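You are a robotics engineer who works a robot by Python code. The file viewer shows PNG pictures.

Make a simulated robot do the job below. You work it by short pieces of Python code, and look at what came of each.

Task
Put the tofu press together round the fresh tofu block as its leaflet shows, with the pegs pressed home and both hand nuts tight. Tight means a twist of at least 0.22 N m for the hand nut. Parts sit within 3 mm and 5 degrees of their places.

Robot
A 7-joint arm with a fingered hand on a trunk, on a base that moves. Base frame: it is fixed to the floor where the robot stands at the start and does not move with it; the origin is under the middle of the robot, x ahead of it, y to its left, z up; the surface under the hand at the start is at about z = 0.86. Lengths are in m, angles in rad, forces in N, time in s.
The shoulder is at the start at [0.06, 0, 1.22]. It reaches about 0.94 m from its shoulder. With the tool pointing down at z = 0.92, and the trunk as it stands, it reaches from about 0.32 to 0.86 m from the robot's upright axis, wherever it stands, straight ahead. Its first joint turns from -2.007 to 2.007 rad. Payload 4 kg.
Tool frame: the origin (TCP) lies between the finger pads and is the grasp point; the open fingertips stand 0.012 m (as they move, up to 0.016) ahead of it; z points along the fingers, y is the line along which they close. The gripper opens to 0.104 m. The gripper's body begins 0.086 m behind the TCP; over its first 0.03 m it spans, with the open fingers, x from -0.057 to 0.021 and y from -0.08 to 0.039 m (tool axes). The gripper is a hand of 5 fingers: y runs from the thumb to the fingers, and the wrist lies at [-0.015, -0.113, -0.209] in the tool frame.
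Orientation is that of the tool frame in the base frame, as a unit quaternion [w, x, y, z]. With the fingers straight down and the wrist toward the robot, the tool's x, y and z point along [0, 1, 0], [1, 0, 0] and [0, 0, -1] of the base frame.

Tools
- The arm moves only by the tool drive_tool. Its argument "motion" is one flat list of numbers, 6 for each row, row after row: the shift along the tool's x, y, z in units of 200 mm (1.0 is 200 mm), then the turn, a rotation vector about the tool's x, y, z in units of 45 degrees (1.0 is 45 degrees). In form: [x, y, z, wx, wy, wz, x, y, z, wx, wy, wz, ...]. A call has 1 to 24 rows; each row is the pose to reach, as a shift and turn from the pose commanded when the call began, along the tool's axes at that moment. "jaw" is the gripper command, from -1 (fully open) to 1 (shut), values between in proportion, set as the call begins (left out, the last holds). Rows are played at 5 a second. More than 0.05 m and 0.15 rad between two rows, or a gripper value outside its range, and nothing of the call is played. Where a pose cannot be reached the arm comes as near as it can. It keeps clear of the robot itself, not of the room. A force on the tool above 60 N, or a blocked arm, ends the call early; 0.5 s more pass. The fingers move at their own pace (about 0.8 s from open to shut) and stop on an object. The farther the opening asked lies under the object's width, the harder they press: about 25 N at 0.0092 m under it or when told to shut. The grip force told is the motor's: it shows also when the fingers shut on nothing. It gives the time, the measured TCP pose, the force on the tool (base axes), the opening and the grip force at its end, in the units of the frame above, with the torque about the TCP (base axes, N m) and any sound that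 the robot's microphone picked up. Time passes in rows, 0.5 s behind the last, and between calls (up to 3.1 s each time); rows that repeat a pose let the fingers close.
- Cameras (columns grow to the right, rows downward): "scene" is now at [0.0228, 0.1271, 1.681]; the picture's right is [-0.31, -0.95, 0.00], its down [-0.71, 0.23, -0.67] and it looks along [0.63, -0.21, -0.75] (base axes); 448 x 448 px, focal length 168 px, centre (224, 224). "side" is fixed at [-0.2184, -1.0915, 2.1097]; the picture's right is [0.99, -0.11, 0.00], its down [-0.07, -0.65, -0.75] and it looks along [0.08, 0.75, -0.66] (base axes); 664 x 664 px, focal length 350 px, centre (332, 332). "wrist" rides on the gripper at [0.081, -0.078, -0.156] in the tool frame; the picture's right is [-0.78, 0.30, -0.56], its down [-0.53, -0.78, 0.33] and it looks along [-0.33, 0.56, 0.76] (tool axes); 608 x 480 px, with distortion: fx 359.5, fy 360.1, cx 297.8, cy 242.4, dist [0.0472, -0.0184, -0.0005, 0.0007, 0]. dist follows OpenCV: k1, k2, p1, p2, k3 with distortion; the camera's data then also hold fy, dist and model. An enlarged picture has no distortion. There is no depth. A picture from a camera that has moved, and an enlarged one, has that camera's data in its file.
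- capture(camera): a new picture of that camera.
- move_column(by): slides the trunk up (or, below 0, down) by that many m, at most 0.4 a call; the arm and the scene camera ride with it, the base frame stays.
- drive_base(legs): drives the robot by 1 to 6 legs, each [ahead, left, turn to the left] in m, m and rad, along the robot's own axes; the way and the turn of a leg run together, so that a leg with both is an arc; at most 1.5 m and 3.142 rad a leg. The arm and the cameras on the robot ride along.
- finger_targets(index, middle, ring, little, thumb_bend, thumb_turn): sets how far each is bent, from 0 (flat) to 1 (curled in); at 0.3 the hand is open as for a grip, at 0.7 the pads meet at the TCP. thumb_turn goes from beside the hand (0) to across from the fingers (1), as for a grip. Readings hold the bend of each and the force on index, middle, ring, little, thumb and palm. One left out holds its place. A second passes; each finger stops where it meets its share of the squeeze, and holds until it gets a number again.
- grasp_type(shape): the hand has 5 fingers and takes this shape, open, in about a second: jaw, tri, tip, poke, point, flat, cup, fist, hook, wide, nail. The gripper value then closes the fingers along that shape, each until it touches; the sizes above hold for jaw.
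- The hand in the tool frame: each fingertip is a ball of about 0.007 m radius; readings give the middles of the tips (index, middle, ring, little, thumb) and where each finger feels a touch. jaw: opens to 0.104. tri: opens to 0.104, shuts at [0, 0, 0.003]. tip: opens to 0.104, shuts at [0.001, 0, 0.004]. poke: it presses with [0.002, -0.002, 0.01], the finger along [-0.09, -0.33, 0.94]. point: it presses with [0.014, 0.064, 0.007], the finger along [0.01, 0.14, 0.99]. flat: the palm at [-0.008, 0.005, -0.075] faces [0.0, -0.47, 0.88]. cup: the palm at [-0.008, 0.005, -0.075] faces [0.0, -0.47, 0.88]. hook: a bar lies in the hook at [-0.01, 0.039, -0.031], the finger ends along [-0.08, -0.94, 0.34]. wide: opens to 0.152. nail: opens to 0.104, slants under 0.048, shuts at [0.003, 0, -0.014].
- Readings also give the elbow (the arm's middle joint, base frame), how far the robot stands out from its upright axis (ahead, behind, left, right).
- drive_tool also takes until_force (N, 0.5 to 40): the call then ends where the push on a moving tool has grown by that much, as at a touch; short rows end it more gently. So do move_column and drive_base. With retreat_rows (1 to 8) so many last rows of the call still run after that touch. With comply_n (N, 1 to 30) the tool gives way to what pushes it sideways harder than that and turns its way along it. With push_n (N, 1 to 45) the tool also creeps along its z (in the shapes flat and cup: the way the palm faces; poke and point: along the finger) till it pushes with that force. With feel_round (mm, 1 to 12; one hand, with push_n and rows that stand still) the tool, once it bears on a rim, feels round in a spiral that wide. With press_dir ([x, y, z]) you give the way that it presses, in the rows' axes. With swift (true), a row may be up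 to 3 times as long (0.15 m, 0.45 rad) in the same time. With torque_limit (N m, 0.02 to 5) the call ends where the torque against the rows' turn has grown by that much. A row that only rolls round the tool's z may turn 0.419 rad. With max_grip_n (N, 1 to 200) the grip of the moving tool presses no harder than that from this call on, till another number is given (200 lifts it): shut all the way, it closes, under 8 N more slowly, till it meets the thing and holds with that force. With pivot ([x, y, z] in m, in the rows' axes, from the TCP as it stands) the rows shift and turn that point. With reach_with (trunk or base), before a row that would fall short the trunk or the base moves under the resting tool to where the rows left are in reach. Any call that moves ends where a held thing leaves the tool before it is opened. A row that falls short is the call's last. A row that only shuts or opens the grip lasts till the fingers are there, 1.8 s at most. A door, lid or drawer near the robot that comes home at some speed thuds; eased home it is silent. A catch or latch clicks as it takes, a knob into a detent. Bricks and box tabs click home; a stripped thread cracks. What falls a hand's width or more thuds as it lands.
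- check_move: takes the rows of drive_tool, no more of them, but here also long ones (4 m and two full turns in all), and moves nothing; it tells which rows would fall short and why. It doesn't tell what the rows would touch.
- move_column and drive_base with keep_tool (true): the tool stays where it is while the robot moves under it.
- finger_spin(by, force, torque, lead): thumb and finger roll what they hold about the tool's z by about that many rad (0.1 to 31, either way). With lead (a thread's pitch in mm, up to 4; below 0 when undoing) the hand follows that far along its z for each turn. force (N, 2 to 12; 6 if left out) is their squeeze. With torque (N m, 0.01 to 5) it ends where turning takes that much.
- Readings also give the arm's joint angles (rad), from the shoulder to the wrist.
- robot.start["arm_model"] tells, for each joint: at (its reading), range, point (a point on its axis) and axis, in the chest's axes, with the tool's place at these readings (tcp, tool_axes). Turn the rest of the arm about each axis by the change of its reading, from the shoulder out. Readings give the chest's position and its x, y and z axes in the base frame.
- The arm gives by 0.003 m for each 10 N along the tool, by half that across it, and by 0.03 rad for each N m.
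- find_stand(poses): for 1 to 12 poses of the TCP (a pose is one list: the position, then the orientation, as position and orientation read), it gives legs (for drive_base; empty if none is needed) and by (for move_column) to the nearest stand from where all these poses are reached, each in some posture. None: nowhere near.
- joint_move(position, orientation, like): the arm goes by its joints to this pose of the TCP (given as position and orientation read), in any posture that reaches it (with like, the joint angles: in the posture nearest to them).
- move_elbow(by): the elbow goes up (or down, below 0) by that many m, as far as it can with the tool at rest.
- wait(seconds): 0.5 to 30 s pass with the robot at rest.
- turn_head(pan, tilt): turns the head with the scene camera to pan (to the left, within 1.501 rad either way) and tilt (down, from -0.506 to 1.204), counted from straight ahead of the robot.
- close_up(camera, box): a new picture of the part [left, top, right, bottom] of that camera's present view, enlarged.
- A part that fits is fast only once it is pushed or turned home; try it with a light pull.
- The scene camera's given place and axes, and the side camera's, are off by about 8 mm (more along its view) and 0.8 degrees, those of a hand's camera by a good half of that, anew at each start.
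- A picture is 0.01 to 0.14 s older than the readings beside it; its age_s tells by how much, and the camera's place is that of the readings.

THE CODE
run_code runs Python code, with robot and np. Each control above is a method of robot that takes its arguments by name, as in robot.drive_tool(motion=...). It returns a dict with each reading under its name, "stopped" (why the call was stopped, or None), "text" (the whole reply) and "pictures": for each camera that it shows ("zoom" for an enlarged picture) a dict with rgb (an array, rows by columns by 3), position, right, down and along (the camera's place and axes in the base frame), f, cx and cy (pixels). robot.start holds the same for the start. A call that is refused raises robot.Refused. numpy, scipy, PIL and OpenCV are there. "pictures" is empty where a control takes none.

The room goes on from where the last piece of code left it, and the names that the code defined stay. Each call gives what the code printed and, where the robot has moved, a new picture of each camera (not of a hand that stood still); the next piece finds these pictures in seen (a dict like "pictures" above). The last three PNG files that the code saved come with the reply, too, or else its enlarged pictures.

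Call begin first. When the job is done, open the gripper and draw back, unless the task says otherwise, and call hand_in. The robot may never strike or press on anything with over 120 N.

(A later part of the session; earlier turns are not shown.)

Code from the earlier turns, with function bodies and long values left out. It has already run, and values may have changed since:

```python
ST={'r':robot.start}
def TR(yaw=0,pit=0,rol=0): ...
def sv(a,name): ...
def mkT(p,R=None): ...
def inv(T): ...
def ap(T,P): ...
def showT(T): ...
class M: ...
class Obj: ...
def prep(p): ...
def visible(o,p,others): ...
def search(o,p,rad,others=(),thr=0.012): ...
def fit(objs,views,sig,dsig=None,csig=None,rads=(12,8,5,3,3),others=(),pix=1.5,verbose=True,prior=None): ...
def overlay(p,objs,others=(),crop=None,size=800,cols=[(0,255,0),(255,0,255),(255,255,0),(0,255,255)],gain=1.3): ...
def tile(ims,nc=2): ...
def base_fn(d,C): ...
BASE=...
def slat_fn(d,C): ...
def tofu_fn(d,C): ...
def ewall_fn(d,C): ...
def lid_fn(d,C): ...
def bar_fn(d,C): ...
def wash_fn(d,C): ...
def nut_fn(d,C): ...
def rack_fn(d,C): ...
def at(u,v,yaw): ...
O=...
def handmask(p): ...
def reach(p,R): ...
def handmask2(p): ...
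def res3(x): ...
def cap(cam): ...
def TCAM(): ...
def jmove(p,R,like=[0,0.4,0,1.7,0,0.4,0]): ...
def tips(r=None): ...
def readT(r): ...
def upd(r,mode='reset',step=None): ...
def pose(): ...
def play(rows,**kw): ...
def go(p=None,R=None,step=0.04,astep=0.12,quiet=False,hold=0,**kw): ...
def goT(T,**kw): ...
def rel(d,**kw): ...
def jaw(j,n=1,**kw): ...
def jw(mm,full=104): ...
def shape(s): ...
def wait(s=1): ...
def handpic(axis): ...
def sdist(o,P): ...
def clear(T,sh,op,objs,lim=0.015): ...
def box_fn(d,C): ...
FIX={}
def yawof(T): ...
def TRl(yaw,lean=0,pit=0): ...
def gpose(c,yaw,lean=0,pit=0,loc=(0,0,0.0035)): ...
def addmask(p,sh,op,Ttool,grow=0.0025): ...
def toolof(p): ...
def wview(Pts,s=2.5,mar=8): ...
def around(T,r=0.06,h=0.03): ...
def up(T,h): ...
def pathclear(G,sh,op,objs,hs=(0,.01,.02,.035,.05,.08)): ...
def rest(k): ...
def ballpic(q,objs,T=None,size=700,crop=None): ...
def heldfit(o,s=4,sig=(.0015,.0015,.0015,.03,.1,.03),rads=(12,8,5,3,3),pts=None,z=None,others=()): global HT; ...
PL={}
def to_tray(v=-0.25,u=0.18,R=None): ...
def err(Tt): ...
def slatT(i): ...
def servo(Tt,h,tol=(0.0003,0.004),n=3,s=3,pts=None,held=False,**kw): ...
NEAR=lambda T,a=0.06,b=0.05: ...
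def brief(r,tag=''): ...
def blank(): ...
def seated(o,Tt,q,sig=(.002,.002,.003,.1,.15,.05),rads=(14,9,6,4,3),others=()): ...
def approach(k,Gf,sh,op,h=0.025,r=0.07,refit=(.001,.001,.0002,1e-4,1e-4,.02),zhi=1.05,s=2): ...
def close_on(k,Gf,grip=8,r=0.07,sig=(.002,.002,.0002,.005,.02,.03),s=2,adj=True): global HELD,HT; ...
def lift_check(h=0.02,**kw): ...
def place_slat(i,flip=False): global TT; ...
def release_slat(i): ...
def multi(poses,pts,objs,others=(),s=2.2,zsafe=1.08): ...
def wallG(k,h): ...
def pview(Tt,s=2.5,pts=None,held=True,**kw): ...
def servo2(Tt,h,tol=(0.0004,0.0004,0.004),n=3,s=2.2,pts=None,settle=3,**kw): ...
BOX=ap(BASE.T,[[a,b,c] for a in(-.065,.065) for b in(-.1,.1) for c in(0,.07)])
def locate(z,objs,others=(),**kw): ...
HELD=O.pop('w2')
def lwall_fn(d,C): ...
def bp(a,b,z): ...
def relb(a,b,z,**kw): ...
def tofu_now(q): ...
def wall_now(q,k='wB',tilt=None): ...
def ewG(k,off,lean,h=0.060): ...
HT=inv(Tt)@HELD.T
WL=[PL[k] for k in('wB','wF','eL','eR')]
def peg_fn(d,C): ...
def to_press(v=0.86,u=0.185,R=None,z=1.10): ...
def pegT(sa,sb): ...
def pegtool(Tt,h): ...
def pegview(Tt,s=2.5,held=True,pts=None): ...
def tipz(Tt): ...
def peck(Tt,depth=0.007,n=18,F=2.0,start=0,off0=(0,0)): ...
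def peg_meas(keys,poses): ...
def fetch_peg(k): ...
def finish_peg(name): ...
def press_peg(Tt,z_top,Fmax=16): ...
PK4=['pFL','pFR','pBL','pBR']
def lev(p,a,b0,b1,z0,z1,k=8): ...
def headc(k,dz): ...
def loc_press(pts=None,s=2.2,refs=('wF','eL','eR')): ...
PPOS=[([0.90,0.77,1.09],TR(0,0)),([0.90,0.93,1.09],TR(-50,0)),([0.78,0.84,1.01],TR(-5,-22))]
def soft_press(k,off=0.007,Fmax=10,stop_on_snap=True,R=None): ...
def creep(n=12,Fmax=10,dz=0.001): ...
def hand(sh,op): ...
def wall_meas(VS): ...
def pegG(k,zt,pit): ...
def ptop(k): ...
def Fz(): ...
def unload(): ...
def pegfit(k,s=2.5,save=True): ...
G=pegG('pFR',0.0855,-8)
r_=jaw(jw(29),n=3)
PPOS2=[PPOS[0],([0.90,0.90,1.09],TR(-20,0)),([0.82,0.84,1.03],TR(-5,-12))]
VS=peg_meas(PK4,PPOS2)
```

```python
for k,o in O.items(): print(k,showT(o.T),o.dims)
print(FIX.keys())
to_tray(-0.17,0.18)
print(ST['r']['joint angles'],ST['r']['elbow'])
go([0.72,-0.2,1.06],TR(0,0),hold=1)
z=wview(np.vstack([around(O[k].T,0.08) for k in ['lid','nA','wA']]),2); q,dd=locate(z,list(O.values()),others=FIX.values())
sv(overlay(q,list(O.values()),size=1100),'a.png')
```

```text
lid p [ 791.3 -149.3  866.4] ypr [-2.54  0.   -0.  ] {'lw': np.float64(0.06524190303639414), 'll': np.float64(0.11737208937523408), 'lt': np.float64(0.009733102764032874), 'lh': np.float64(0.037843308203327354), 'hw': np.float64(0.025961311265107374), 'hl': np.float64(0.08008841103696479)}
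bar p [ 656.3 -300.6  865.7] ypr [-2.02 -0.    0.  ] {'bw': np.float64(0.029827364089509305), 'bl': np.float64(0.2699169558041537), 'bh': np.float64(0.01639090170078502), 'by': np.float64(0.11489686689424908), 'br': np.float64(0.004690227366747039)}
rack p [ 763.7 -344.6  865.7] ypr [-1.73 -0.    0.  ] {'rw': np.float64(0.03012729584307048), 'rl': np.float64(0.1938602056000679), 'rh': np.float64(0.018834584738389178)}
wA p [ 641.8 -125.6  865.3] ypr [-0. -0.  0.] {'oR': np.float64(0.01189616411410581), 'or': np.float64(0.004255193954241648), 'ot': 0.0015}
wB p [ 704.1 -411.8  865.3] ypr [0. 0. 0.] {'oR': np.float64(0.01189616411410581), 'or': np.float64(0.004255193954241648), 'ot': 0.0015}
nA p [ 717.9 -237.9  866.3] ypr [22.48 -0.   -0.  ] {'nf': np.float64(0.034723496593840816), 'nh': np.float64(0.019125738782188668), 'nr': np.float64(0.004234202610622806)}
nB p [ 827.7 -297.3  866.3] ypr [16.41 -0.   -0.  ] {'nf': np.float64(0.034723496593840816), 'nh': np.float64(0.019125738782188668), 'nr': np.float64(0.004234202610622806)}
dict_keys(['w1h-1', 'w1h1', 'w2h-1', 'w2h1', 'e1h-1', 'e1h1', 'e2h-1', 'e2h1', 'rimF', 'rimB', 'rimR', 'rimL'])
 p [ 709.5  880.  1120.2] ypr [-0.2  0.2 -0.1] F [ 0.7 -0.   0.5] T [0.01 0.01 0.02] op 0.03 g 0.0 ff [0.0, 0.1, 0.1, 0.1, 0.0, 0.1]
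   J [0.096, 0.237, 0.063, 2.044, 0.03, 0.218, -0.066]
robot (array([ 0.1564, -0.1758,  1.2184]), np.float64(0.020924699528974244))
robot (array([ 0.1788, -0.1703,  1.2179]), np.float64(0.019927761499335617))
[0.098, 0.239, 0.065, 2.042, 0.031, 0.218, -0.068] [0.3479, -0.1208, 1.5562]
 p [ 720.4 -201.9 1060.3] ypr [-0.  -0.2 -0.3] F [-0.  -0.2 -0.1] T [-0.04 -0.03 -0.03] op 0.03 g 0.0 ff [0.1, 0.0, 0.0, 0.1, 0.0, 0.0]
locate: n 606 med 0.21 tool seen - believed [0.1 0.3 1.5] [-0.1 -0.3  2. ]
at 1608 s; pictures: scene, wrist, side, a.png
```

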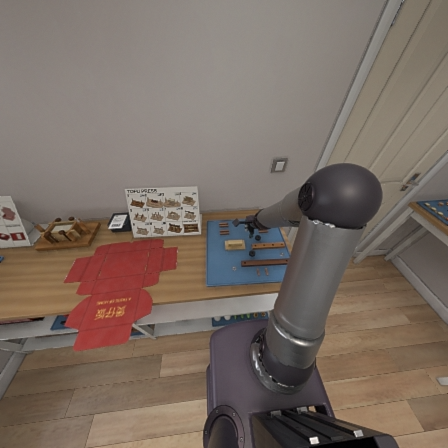

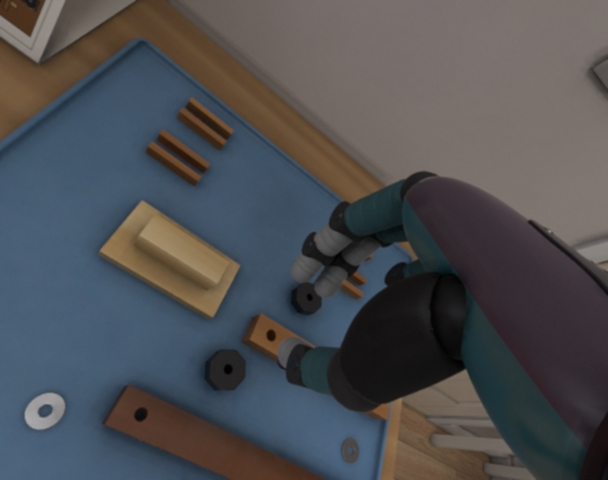

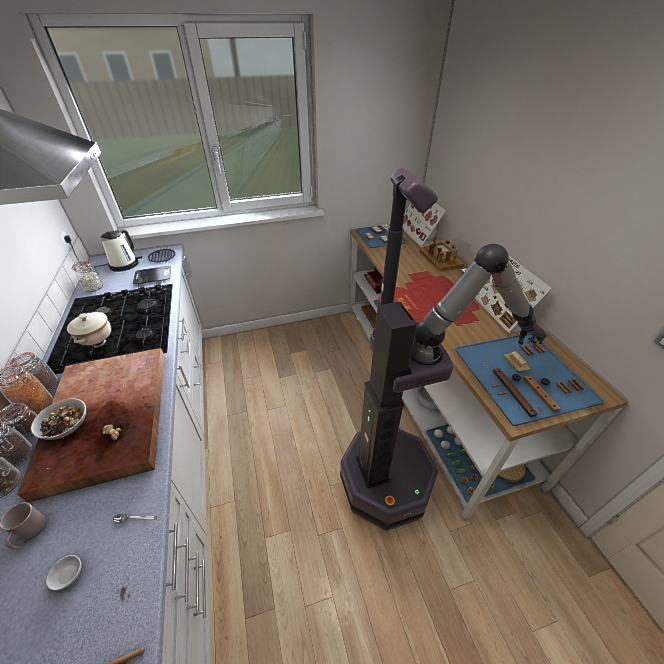

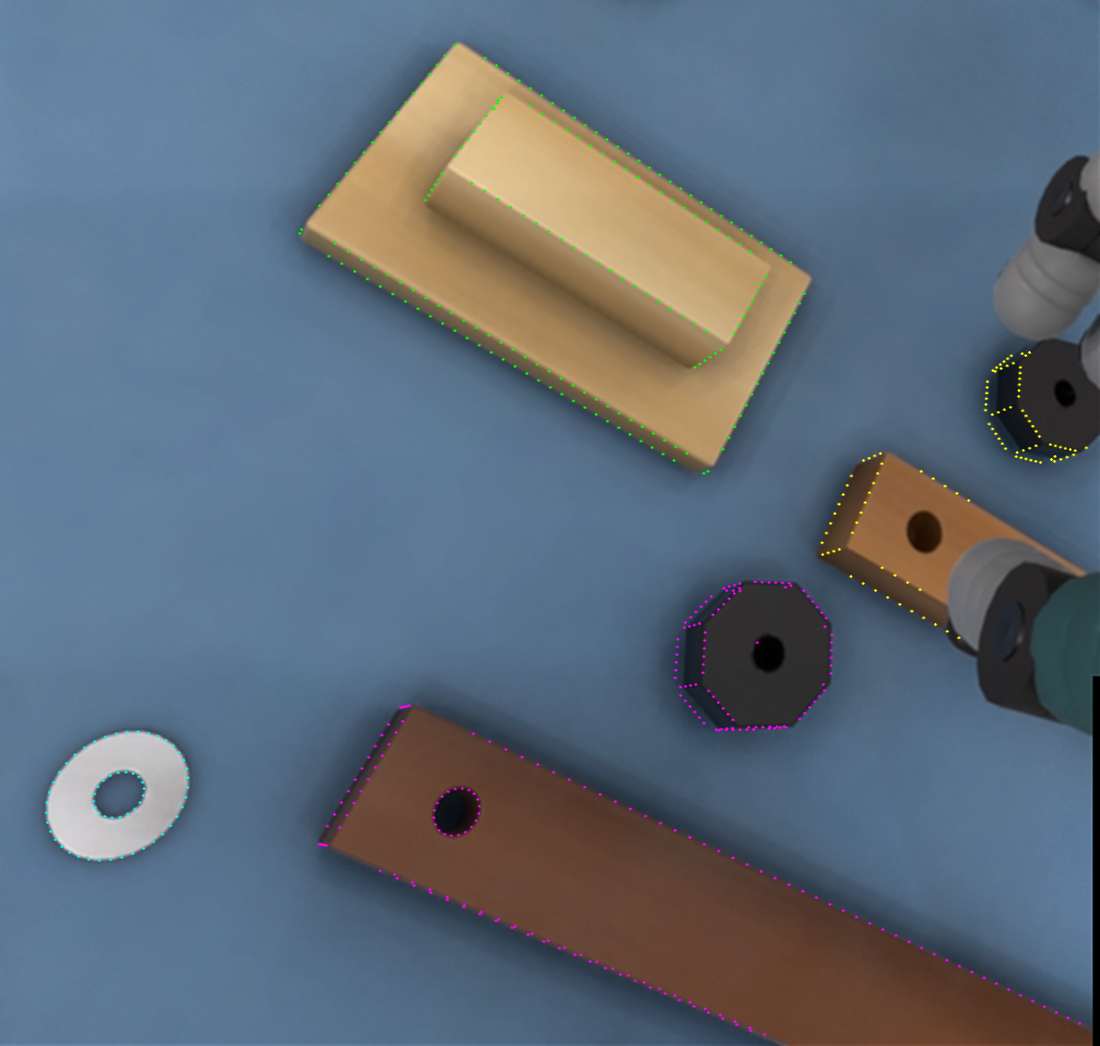

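```python
Gf=lambda: gpose(ap(O['lid'].T,[0,0,0.029]),yawof(O['lid'].T),0,0,loc=(0,-0.001,0.0035))
q=approach('lid',Gf,'tri',40,h=0.03,r=0.08)
sv(overlay(q,list(O.values()),size=900),'a.png')
q=close_on('lid',Gf,grip=16,r=0.08)
sv(overlay(q,[HELD],size=900),'b.png')
```

```text
clear {}
 p [ 791.5 -147.2  928.3] ypr [-2.5  0.1 -0.2] F [ 0.8 -0.1 -0.4] T [ 0.05 -0.01 -0.01] op 0.0378 g 0.1 ff [0.0, 0.1, 0.0, 0.0, 0.0, 0.1]
locate: n 230 med 0.21 tool seen - believed [-0.7  1.  -0.5] [-0.7  1.   2.9]
fit n 177 med|r| 0.15 inl 0.94
   p [ 791.3 -149.3  866.4] ypr [-2.54  0.   -0.  ] d [ 0. -0. -0.  0. -0.  0.] sd [0.1 0.1 0.2 0.1 0.1 2.9]
J [-0.072, 0.871, -0.054, 1.763, 0.113, -0.134, -0.026] elbow [0.5242, -0.0615, 1.4452]
 p [ 792.9 -149.2  897.4] ypr [-2.9  0.2  0.3] F [-0.   0.5  0.5] T [ 0.    0.02 -0.02] op 0.0378 g 0.1 ff [0.1, 0.0, 0.0, 0.0, 0.0, 0.1]
locate: n 200 med 0.29 tool seen - believed [ 0.4  0.3 -0.1] [ 1.3 -0.1 -2.5]
 p [ 792.6 -149.6  897. ] ypr [-2.5 -0.4  0.2] F [ 0.2 -0.   0.2] T [ 0.    0.01 -0.04] op 0.0202 g 15.4 ff [8.2, 7.3, 0.1, 0.0, 15.2, 0.0]
   touch [[0.0094, 0.0115, 0.0039], [-0.0085, 0.0128, 0.0041], None, None, [-0.0006, -0.0138, 0.0035]]
locate: n 47 med 0.34 tool seen - believed [ 0.6  0.5 -0.2] [ 0.2 -0.3  0.3]
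fit n 144 med|r| 0.15 inl 0.95
   p [ 790.1 -149.2  866.4] ypr [-2.09  0.34  0.  ] d [-1.3  0.   0.  -0.   5.9  7.9] sd [0.1 0.1 0.2 4.1 6.5 3. ]
in hand p [-0.4 -3.  32.2] ypr [ 89.58  -0.38 179.97]
at 1619 s; pictures: scene, wrist, side, a.png, b.png
```

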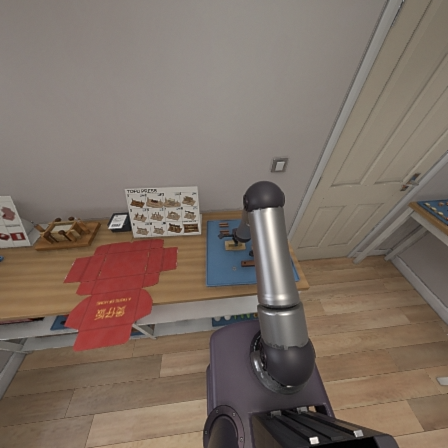

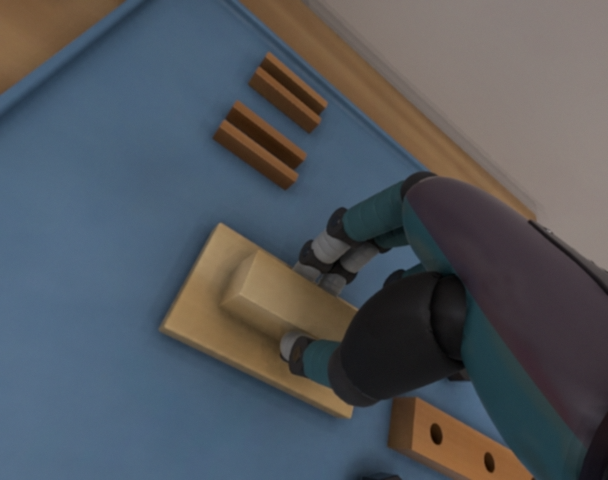

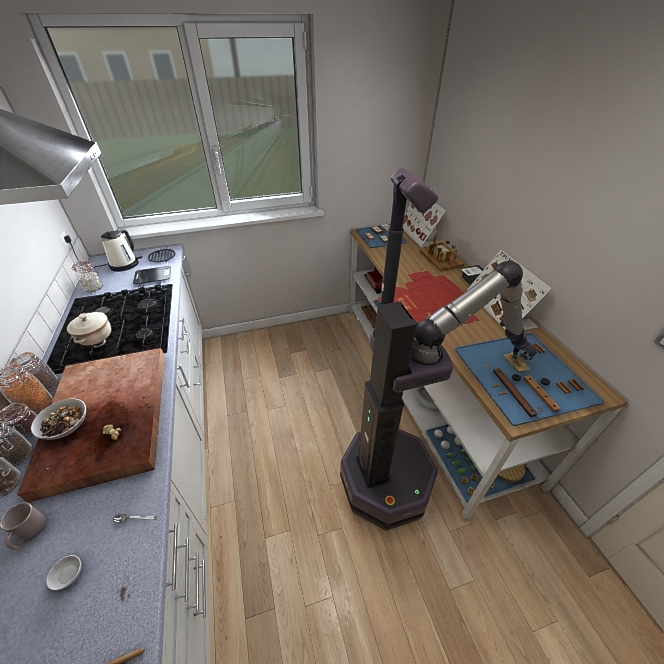

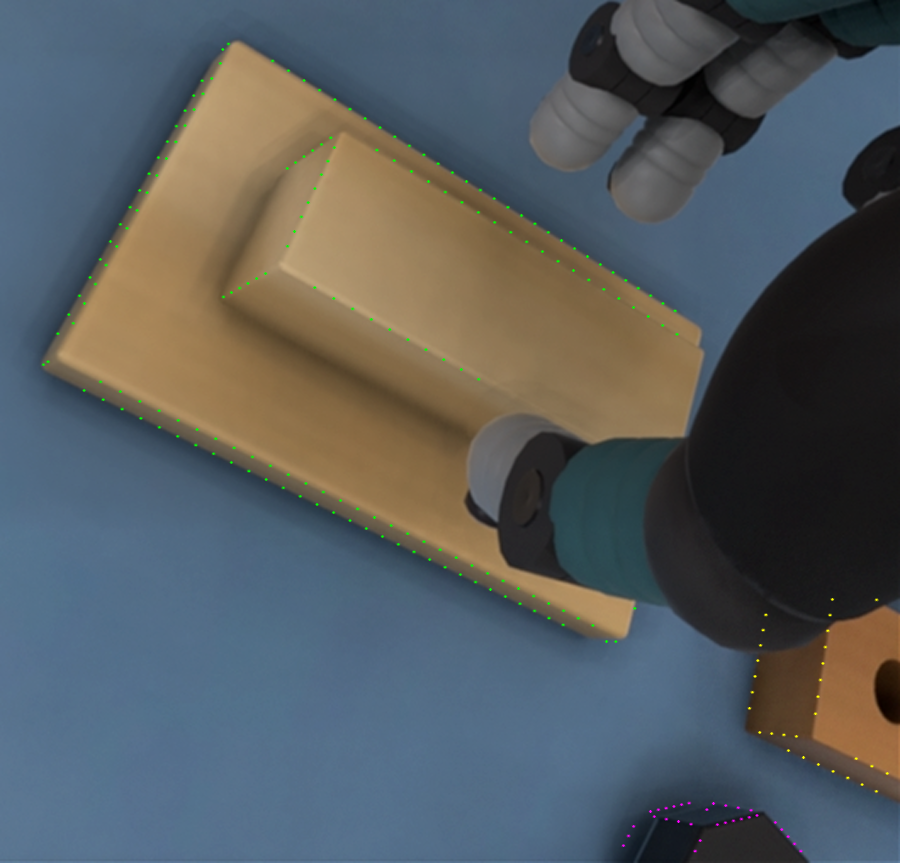

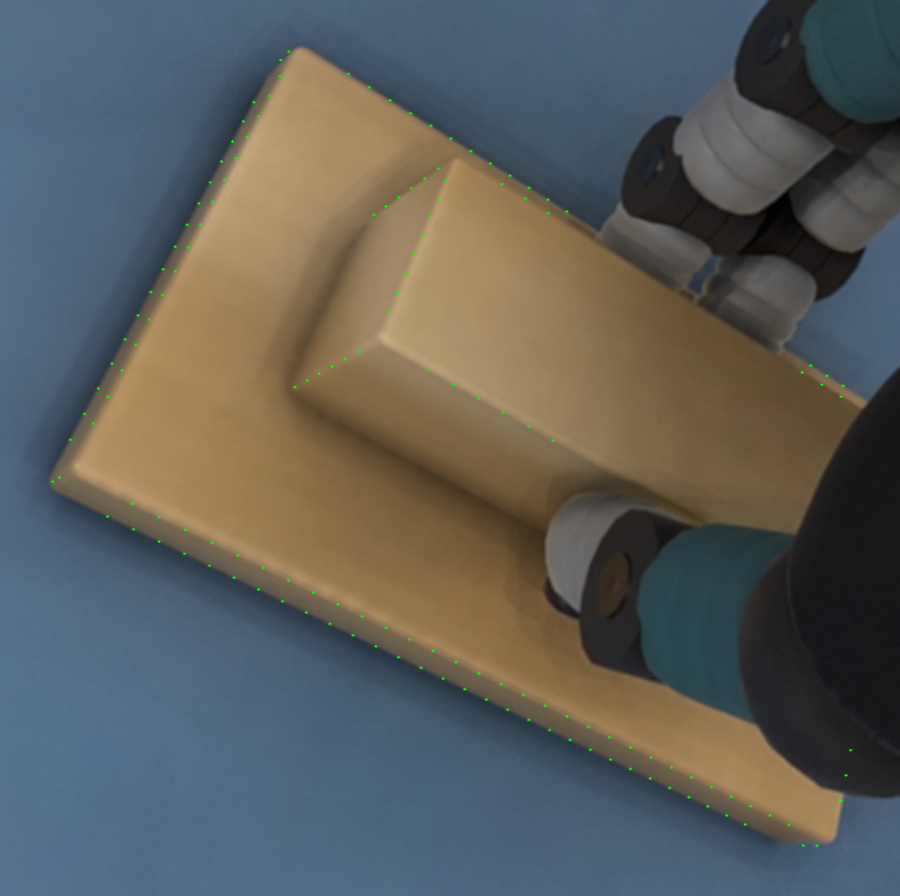

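```python
rel([0,0,0.02],step=0.004,hold=2); rel([0,0,0.17],step=0.03,quiet=True); wait(1)
z=heldfit(HELD,s=2.5)
to_press(0.86,0.188)
print(ST['r']['joint angles'],ST['r']['elbow'])
TL=BASE.T@mkT([-0.0003,-0.0001,0.0536])
goT(up(TL,0.10)@inv(HT),step=0.03,quiet=True,until_force=3); wait(1.5)
q=pview(TL,2.0)
sv(overlay(q,[HELD]+WL,others=list(PL.values()),size=1000),'a.png'); print(ST['r']['joint angles'],ST['r']['elbow'])
```

```text
p [ 790.9 -151.   919.3] ypr [-2.5 -0.4  0.2] F [-0.2 -0.2 -0.8] T [0.02 0.04 0.02] op 0.0201 g 16.0 ff [8.2, 7.1, 0.1, 0.0, 15.3, 0.0]
fit n 143 med|r| 0.24 inl 0.91
   p [ 789.3 -150.1 1056.2] ypr [-2.02  0.83  0.37] d [-0.2  0.1 -0.   5.  10.7  0.4] sd [0.2 0.2 0.5 6.4 5.7 3.2]
   in hand p [-0.3 -3.2 32.2] ypr [  89.55   -0.99 -179.74] change [-0.2  0.1 -0. ] [0.3 0.6 0. ]
robot (array([0.1609, 0.8737, 1.2181]), np.float64(-0.5263749916252447))
robot (array([0.1883, 0.8607, 1.2192]), np.float64(-0.02056320698413394))
[-0.044, 0.281, -0.079, 2.068, 0.098, 0.145, -0.072] [0.1887, 0.909, 1.5556]
locate: n 791 med 0.46 tool seen - believed [ 0.3 -0.1  0.9] [-0.7 -1.2 -0.4]
fit n 143 med|r| 0.52 inl 0.79
   p [ 958.9  866.2 1046.7] ypr [2.21 0.88 0.23] d [-0.2 -0.1  0.1  5.7 19.  11.3] sd [0.3 0.3 0.8 8.8 9.9 4.5]
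   in hand p [-0.4 -3.4 32.1] ypr [  88.9    -2.08 -179.4 ] change [-0.2 -0.1  0.1] [0.3 1.1 0.6]
   part vs target (target axes) mm [  0.38   0.05 102.47] deg [0.22 0.88 0.4 ]
[-0.002, 0.909, -0.033, 1.091, 0.089, 0.475, -0.096] [0.3651, 0.9393, 1.4358]
at 1645 s; pictures: scene, wrist, side, a.png
```

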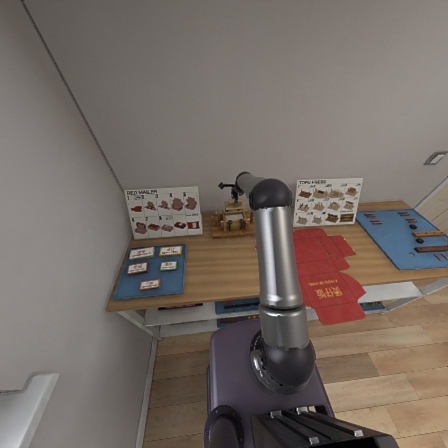

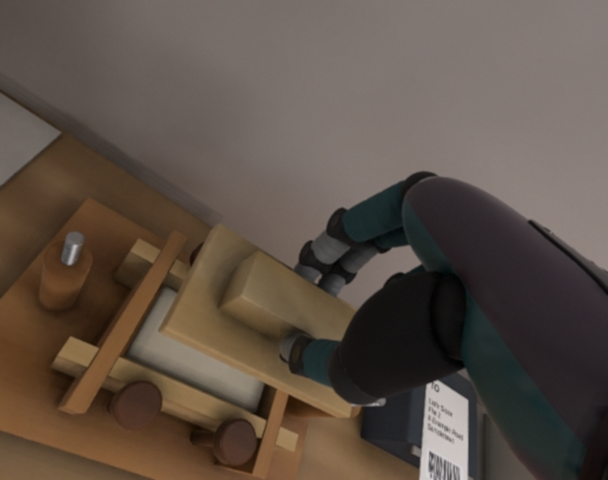

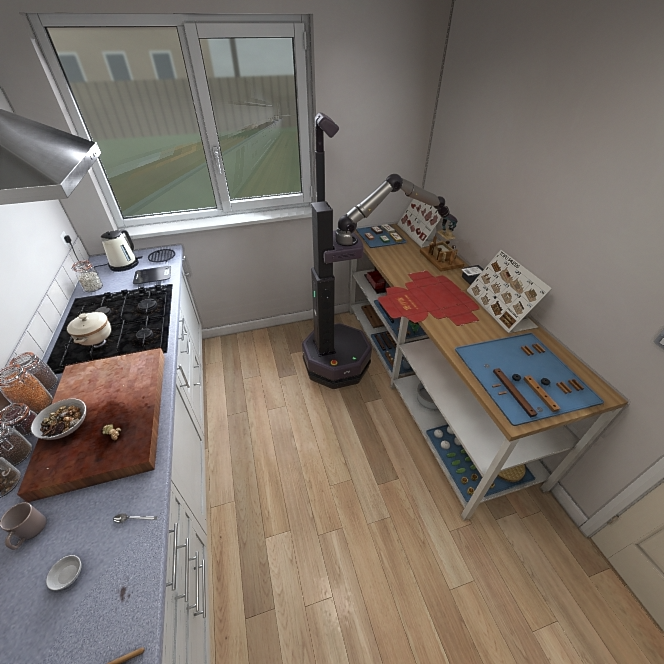

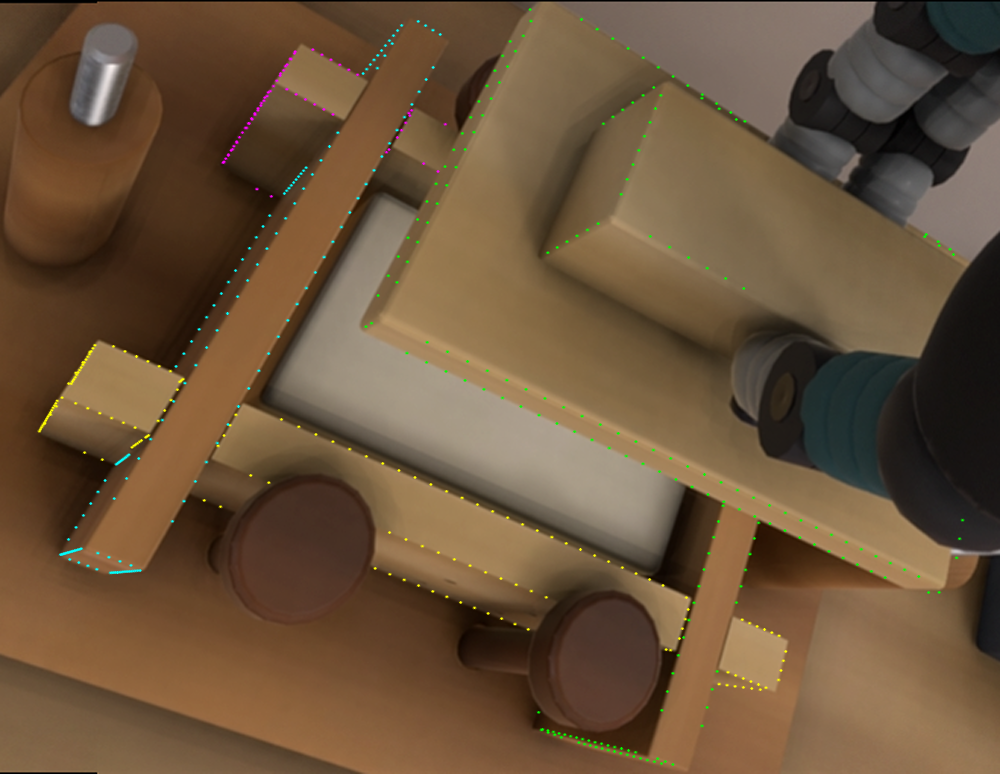

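```python
goT(up(TL,0.04)@inv(HT),step=0.015,quiet=True,until_force=3)
q=servo2(TL,0.021,n=3,s=2.5,settle=2,sig=(.001,.001,.0005,.015,.02,.02),rads=(8,5,3,3))
sv(overlay(q,[HELD]+WL,others=list(PL.values()),size=1100),'a.png'); sv(q['rgb'],'b.png')
```

```text
locate: n 656 med 0.59 tool seen - believed [ 0.3 -0.3 -1. ] [-0.9 -0.6  4.2]
fit n 146 med|r| 0.33 inl 0.90
   p [958.9 865.9 963.6] ypr [ 1.57 -1.16 -0.01] d [  0.1   0.2   0.    0.7 -19.9 -10.4] sd [0.2 0.2 0.4 6.2 7.7 3. ]
   in hand p [-0.2 -3.3 32.1] ypr [  89.5    -0.94 -179.37] change [0.1 0.2 0. ] [ 0.  -1.1 -0.6]
   part vs target (target axes) mm [ 0.33 -0.18 19.39] deg [-0.01 -1.16 -0.24]
locate: n 673 med 0.58 tool seen - believed [-0.3 -0.1 -0.5] [ 0.2 -1.6 -3.1]
fit n 146 med|r| 0.34 inl 0.95
   p [958.1 865.6 964.7] ypr [ 2.31 -0.23 -0.48] d [-0.1 -0.4  0.1 -8.9 -2.3 12. ] sd [0.2 0.2 0.4 6.2 6.1 2.9]
   in hand p [-0.7 -3.4 32. ] ypr [  88.82   -0.81 -179.87] change [-0.1 -0.4  0.1] [-0.5 -0.1  0.7]
   part vs target (target axes) mm [-0.46 -0.49 20.46] deg [-0.48 -0.24  0.5 ]
locate: n 662 med 0.63 tool seen - believed [-0.5  0.1  0.1] [ 0.2  1.7 -0.2]
fit n 145 med|r| 0.33 inl 0.90
   p [958.  866.1 965.3] ypr [ 1.65 -0.28 -0.28] d [-0.  -0.   0.  -5.4 -7.2 -2.7] sd [0.2 0.2 0.4 6.9 6.5 2.9]
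   in hand p [-0.7 -3.5 32. ] ypr [ 88.97  -0.39 179.82] change [-0. -0.  0.] [-0.3 -0.4 -0.2]
   part vs target (target axes) mm [-0.54  0.02 21.05] deg [-0.28 -0.28 -0.17]
at 1658 s; pictures: scene, wrist, side, a.png, b.png
```

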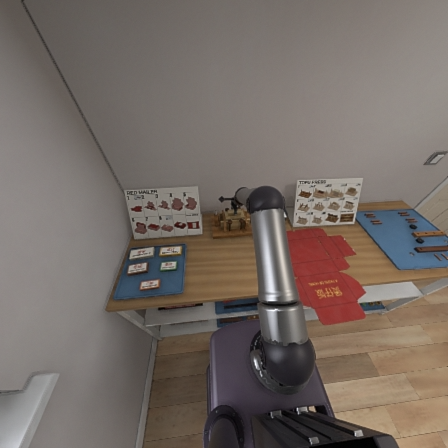

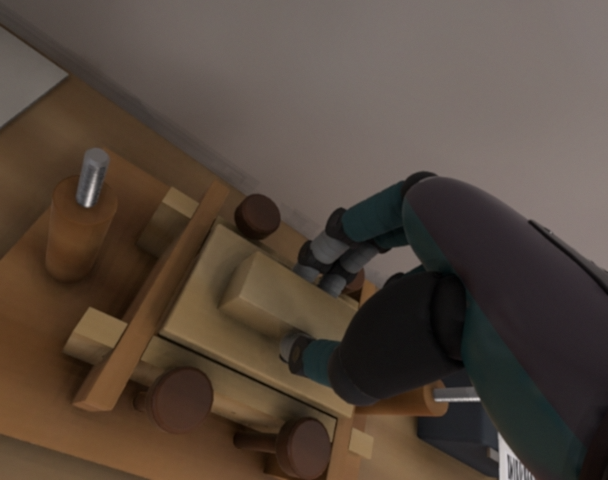

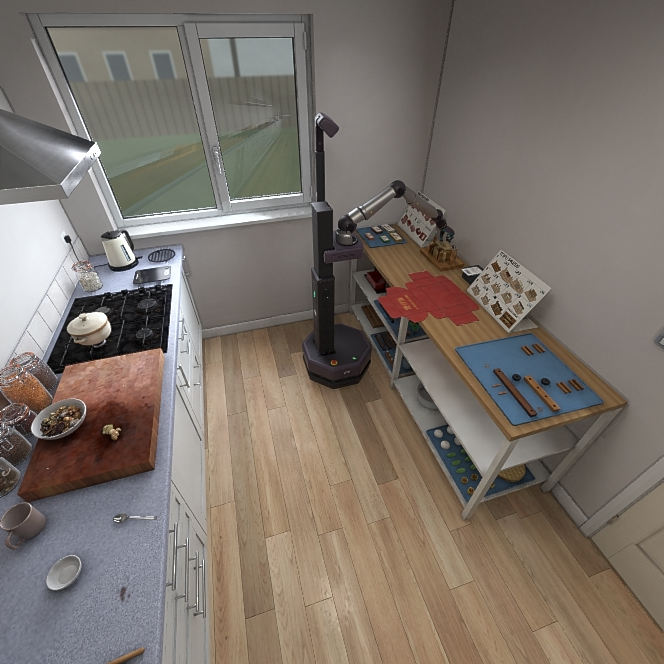

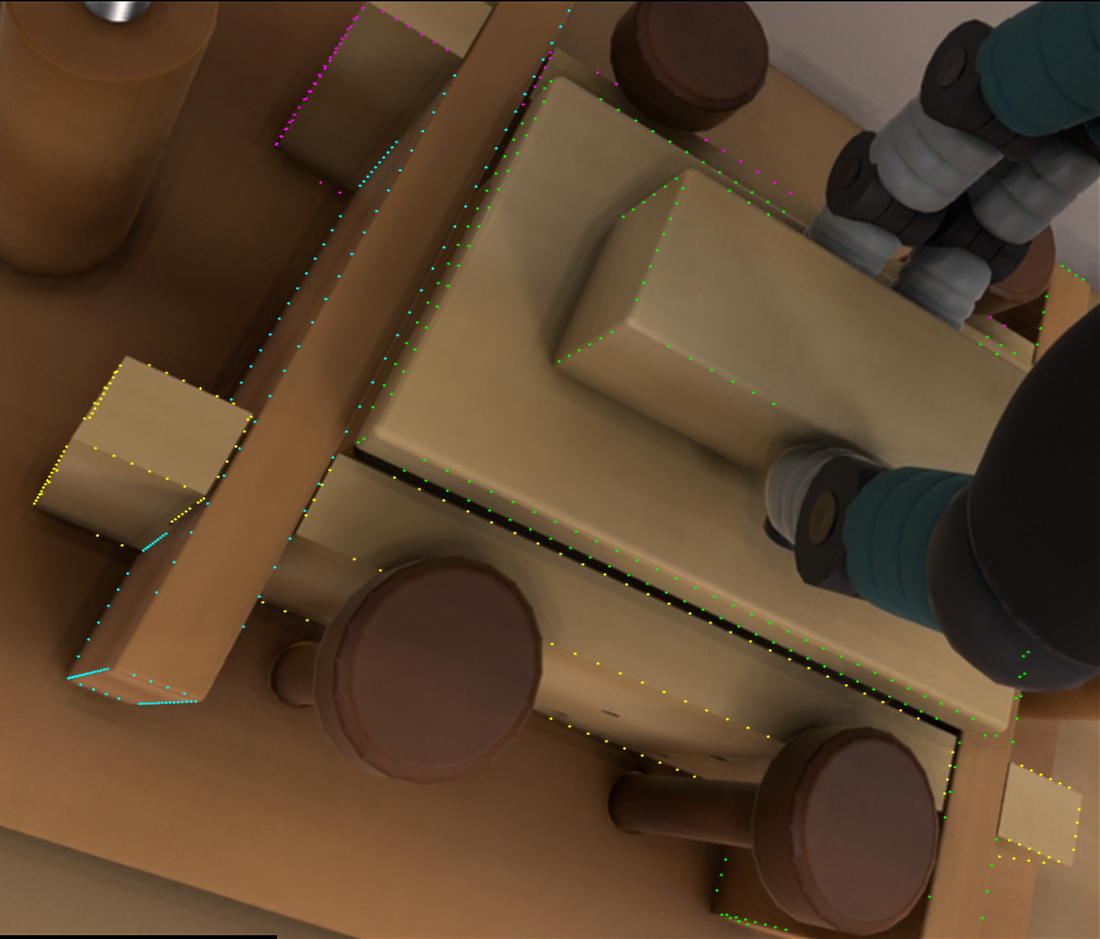

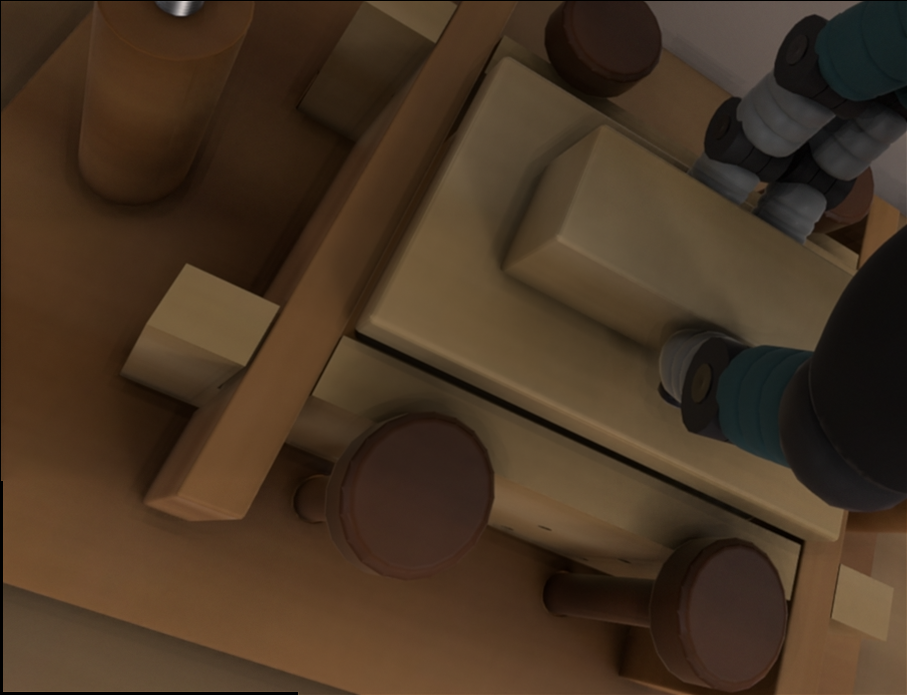

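```python
r_=goT(up(TL,0.0185)@inv(HT),step=0.001,hold=2,until_force=2.5)
r_=goT(up(TL,0.010)@inv(HT),step=0.0008,hold=1,until_force=2.5)
err(TL)
q=pview(TL,2.5,sig=(.001,.001,.0005,.015,.02,.02),rads=(8,5,3,3))
sv(overlay(q,[HELD]+WL,others=list(PL.values()),size=1100),'a.png')
```

```text
p [962.3 866.9 996.8] ypr [ 0.5 -0.5  0.1] F [ 0.   0.2 -0.8] T [-0.01 -0.01  0.  ] op 0.0187 g 16.3 ff [7.3, 7.7, 0.0, 0.1, 15.1, 0.0]
 p [962.8 866.1 987.5] ypr [ 0.5 -0.5  0.1] F [ 0.6 -0.4 -0.6] T [ 0.01 -0.    0.  ] op 0.0187 g 16.0 ff [7.5, 7.8, 0.1, 0.0, 15.2, 0.0]
   part vs target (target axes) mm [ 0.08 -0.05 10.1 ] deg [-0.01 -0.01 -0.02]
locate: n 600 med 0.62 tool seen - believed [ 0.9 -0.1  0. ] [-2.4 -1.8 -1.9]
fit n 98 med|r| 0.39 inl 0.97
   p [959.6 866.3 954.3] ypr [ 1.83 -0.21  0.05] d [-0.   0.5 -0.1  3.7 -1.7  2.8] sd [0.2 0.2 0.4 6.5 6.4 3.5]
   in hand p [-0.1 -3.5 32.1] ypr [  88.81   -0.3  -179.97] change [-0.   0.5 -0.1] [ 0.2 -0.1  0.2]
   part vs target (target axes) mm [ 1.12  0.19 10.08] deg [ 0.05 -0.21  0.02]
at 1662 s; pictures: scene, wrist, side, a.png
```

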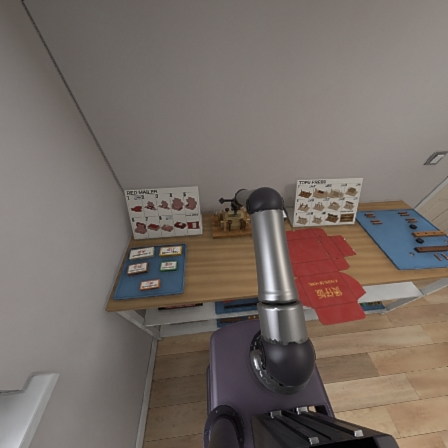

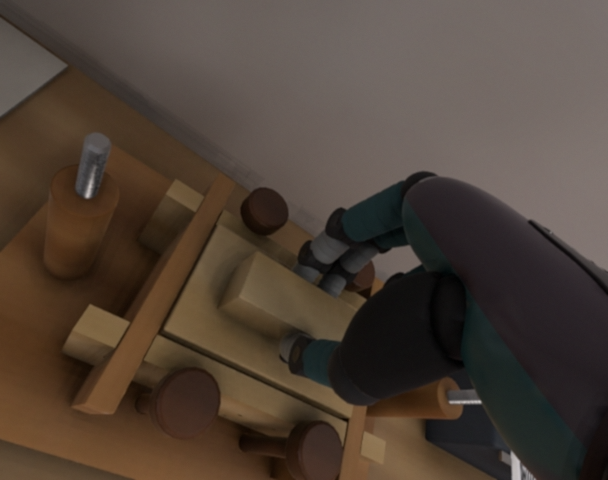

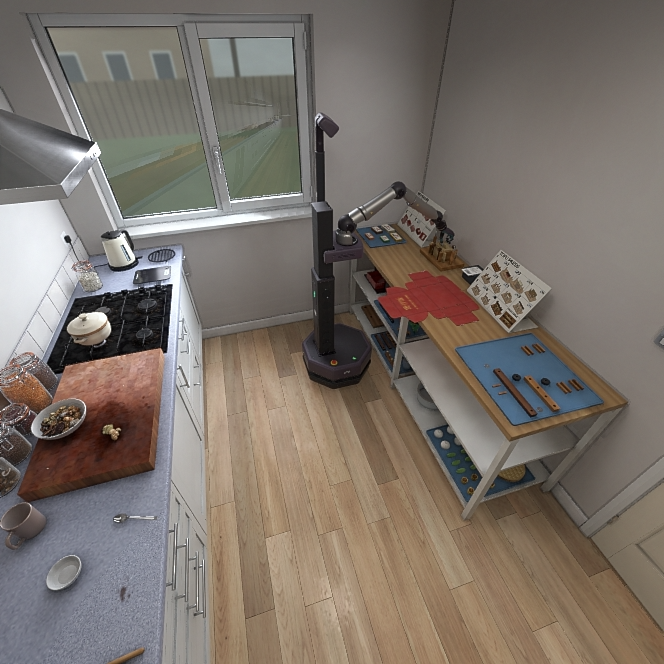

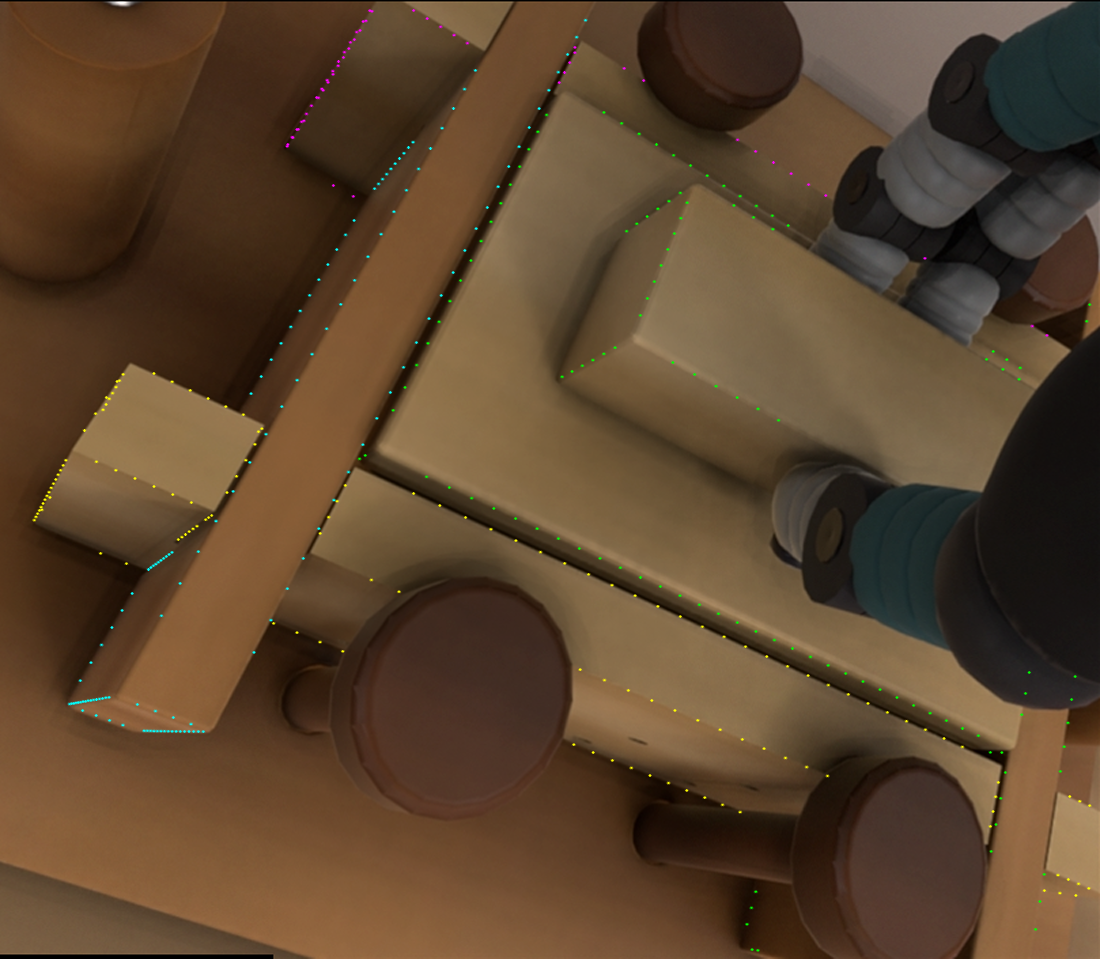

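```python
r_=relb(-0.6,0,-7,step=0.001,hold=1,until_force=2.5); err(TL)
r_=relb(0,0,-7,step=0.0006,hold=1,until_force=2.0); err(TL); wait(0.5); brief(ST['r'])
q=pview(TL,2.5,sig=(.001,.001,.0005,.015,.02,.02),rads=(8,5,3,3))
sv(overlay(q,[HELD]+WL,others=list(PL.values()),size=1100),'a.png')
```

```text
p [961.3 866.6 981. ] ypr [ 0.5 -0.5  0.1] F [ 0.2 -0.3 -1.3] T [-0.01  0.01  0.04] op 0.0189 g 16.5 ff [7.7, 7.6, 0.0, 0.0, 15.1, 0.0]
   part vs target (target axes) mm [0.46 0.21 3.19] deg [ 0.05 -0.21  0.02]
 p [960.9 868.5 979.5] ypr [ 0.5 -0.5  0.1] F [-0.  -0.6 -0.1] T [ 0.   -0.05 -0.02] op 0.019 g 15.5 ff [7.9, 7.6, 0.0, 0.0, 15.5, 0.0]
    >> stopped in row 6: the force on the tool changed by as much as was asked
   part vs target (target axes) mm [-0.73  2.36  3.21] deg [ 0.13 -0.21 -0.07]
 p [961.  869.  979.5] ypr [ 0.5 -0.5  0.1] F [-0.  -0.7  0.3] T [0.   0.   0.01] op 0.019 g 16.0 ff [7.7, 7.7, 0.0, 0.0, 15.6, 0.1]
locate: n 605 med 0.56 tool seen - believed [ 0.2 -0.7  0. ] [-1.2 -0.5  0.7]
fit n 48 med|r| 0.32 inl 0.79
   p [958.6 867.  946. ] ypr [1.6  0.43 0.36] d [-0.1 -0.2 -0.   5.8 12.1 -4.2] sd [0.4 0.4 0.5 8.2 6.4 8.2]
   in hand p [-0.3 -3.6 32.1] ypr [  89.05   -0.99 -179.64] change [-0.1 -0.2 -0. ] [ 0.3  0.7 -0.2]
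   part vs target (target axes) mm [0.11 0.93 1.85] deg [ 0.36  0.43 -0.21]
at 1666 s; pictures: scene, wrist, side, a.png
```

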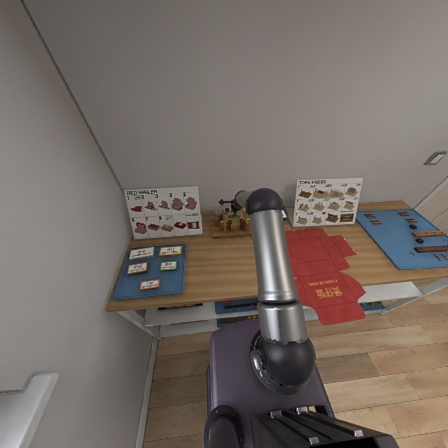

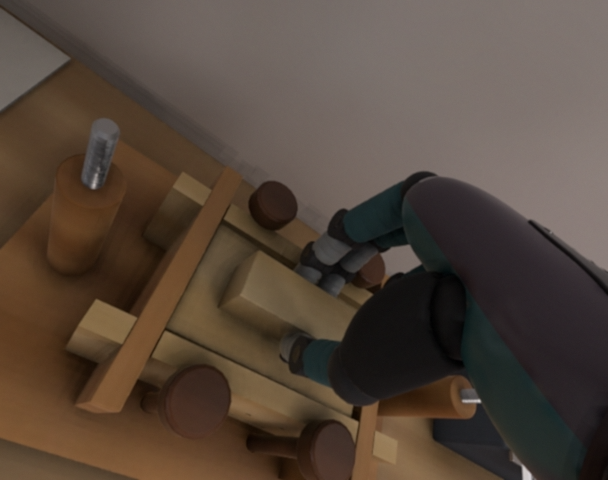

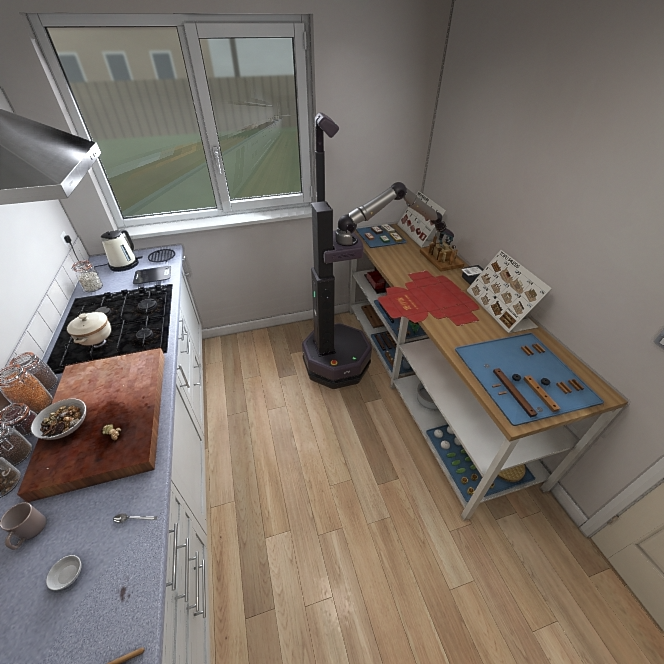

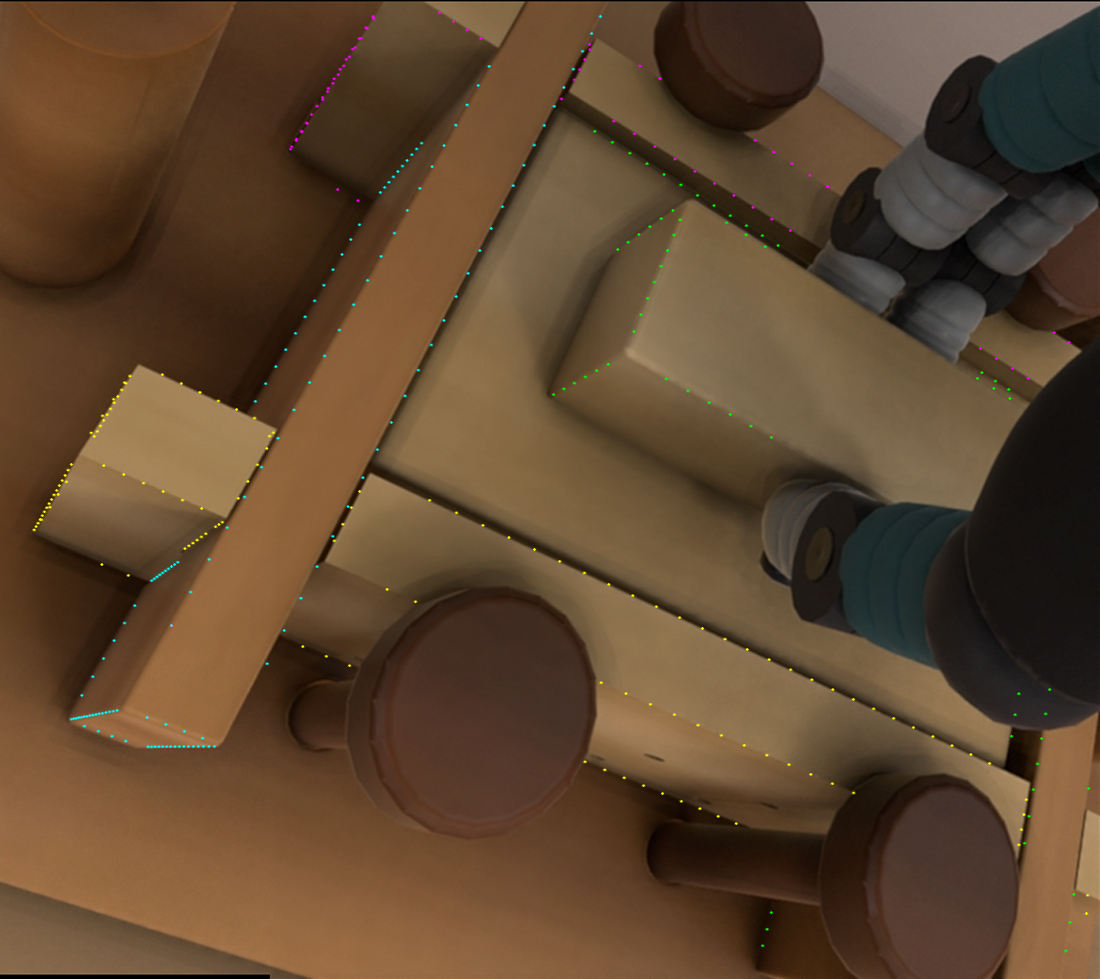

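```python
for i in range(3):
    relb(0,-0.2,-0.8,step=0.001,hold=2)
    if Fz()[2]>2.5: break
q=pview(TL,2.5,sig=(.001,.001,.0005,.015,.02,.02),rads=(8,5,3,3))
relb(0,0,1.0,step=0.001,hold=1)
PL['lid']=HELD; 
r_=jaw(jw(30),n=3); brief(r_)
rel([0,0,0.05],step=0.006,until_force=3,quiet=True)
VS=multi(PPOS2,np.vstack([BOX,ap(BASE.T,[[a,b,0.1] for a in(-.07,.07) for b in(-.07,.07)])]),[BASE]+WL,[o for k,o in PL.items() if k[0] not in 'we' or k=='lid'])
fit(PL['lid'],VS,(.001,.001,.002,.02,.02,.02),rads=(8,6,4,3),others=[BASE]+list(PL.values())); print('lid',showT(inv(BASE.T)@PL['lid'].T))
sv(tile([overlay(v,[PL['lid']],others=list(PL.values()),size=600) for v in VS],3),'a.png')
```

```text
p [961.  867.3 979.1] ypr [ 0.5 -0.5  0.1] F [ 0.3 -0.6 -0.3] T [ 0.01  0.03 -0.03] op 0.0187 g 16.0 ff [8.1, 8.0, 0.1, 0.0, 15.9, 0.0]
 p [961.  867.1 978.9] ypr [ 0.6 -0.6  0. ] F [-0.2  0.4  1.1] T [ 0.01 -0.01 -0.03] op 0.019 g 16.3 ff [8.0, 8.0, 0.1, 0.1, 16.2, 0.0]
 p [961.  867.6 978.2] ypr [ 0.6 -0.6  0. ] F [-0.2  0.9  2.6] T [-0.    0.03 -0.02] op 0.0191 g 16.2 ff [8.1, 8.0, 0.0, 0.0, 16.4, 0.0]
locate: n 596 med 0.53 tool seen - believed [-0.6 -0.3  1.6] [-0.7 -1.4  0.4]
fit n 48 med|r| 0.43 inl 0.94
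   p [958.2 866.2 945.8] ypr [1.62 0.01 0.18] d [ 0.3  0.1  0.1 -2.4 -5.9  0.2] sd [0.4 0.4 0.5 8.4 6.4 8. ]
   in hand p [-0.2 -3.4 32. ] ypr [  89.04   -0.65 -179.78] change [0.3 0.1 0.1] [-0.1 -0.3  0. ]
   part vs target (target axes) mm [-0.36  0.15  1.61] deg [ 0.18  0.01 -0.19]
 p [961.  867.5 978.3] ypr [ 0.6 -0.6  0. ] F [-0.5  0.5  3. ] T [-0.03  0.01 -0.02] op 0.019 g 15.6 ff [7.9, 7.9, 0.0, 0.0, 16.2, 0.0]
 p [961.2 866.7 977.6] ypr [ 0.5 -0.5  0.1] F [-0.1  0.2  0.8] T [-0.01 -0.03 -0.01] op 0.0299 g 0.0 ff [0.0, 0.1, 0.0, 0.0, 0.1, 0.1]
locate: n 544 med 0.35 tool seen - believed [ 0.6  0.6 -0.3] [ 2.2 -0.3  1.2]
locate: n 517 med 0.36 tool seen - believed [-1.5 -2.7  1.1] [-1.4  2.1  2.4]
locate: n 502 med 0.53 tool seen - believed [ 0.9  0.8 -1.1] [ 0.3 -0.9 -0.2]
fit n 326 med|r| 0.32 inl 0.90
   p [957.7 866.6 946.6] ypr [1.74 0.15 0.2 ] d [-0.5  0.4  0.8  0.2  2.5  2.2] sd [0.2 0.2 0.3 4.7 4.4 4.5]
lid p [-1.1  0.4 56. ] ypr [-0.07  0.15  0.2 ]
at 1679 s; pictures: scene, wrist, side, a.png
```

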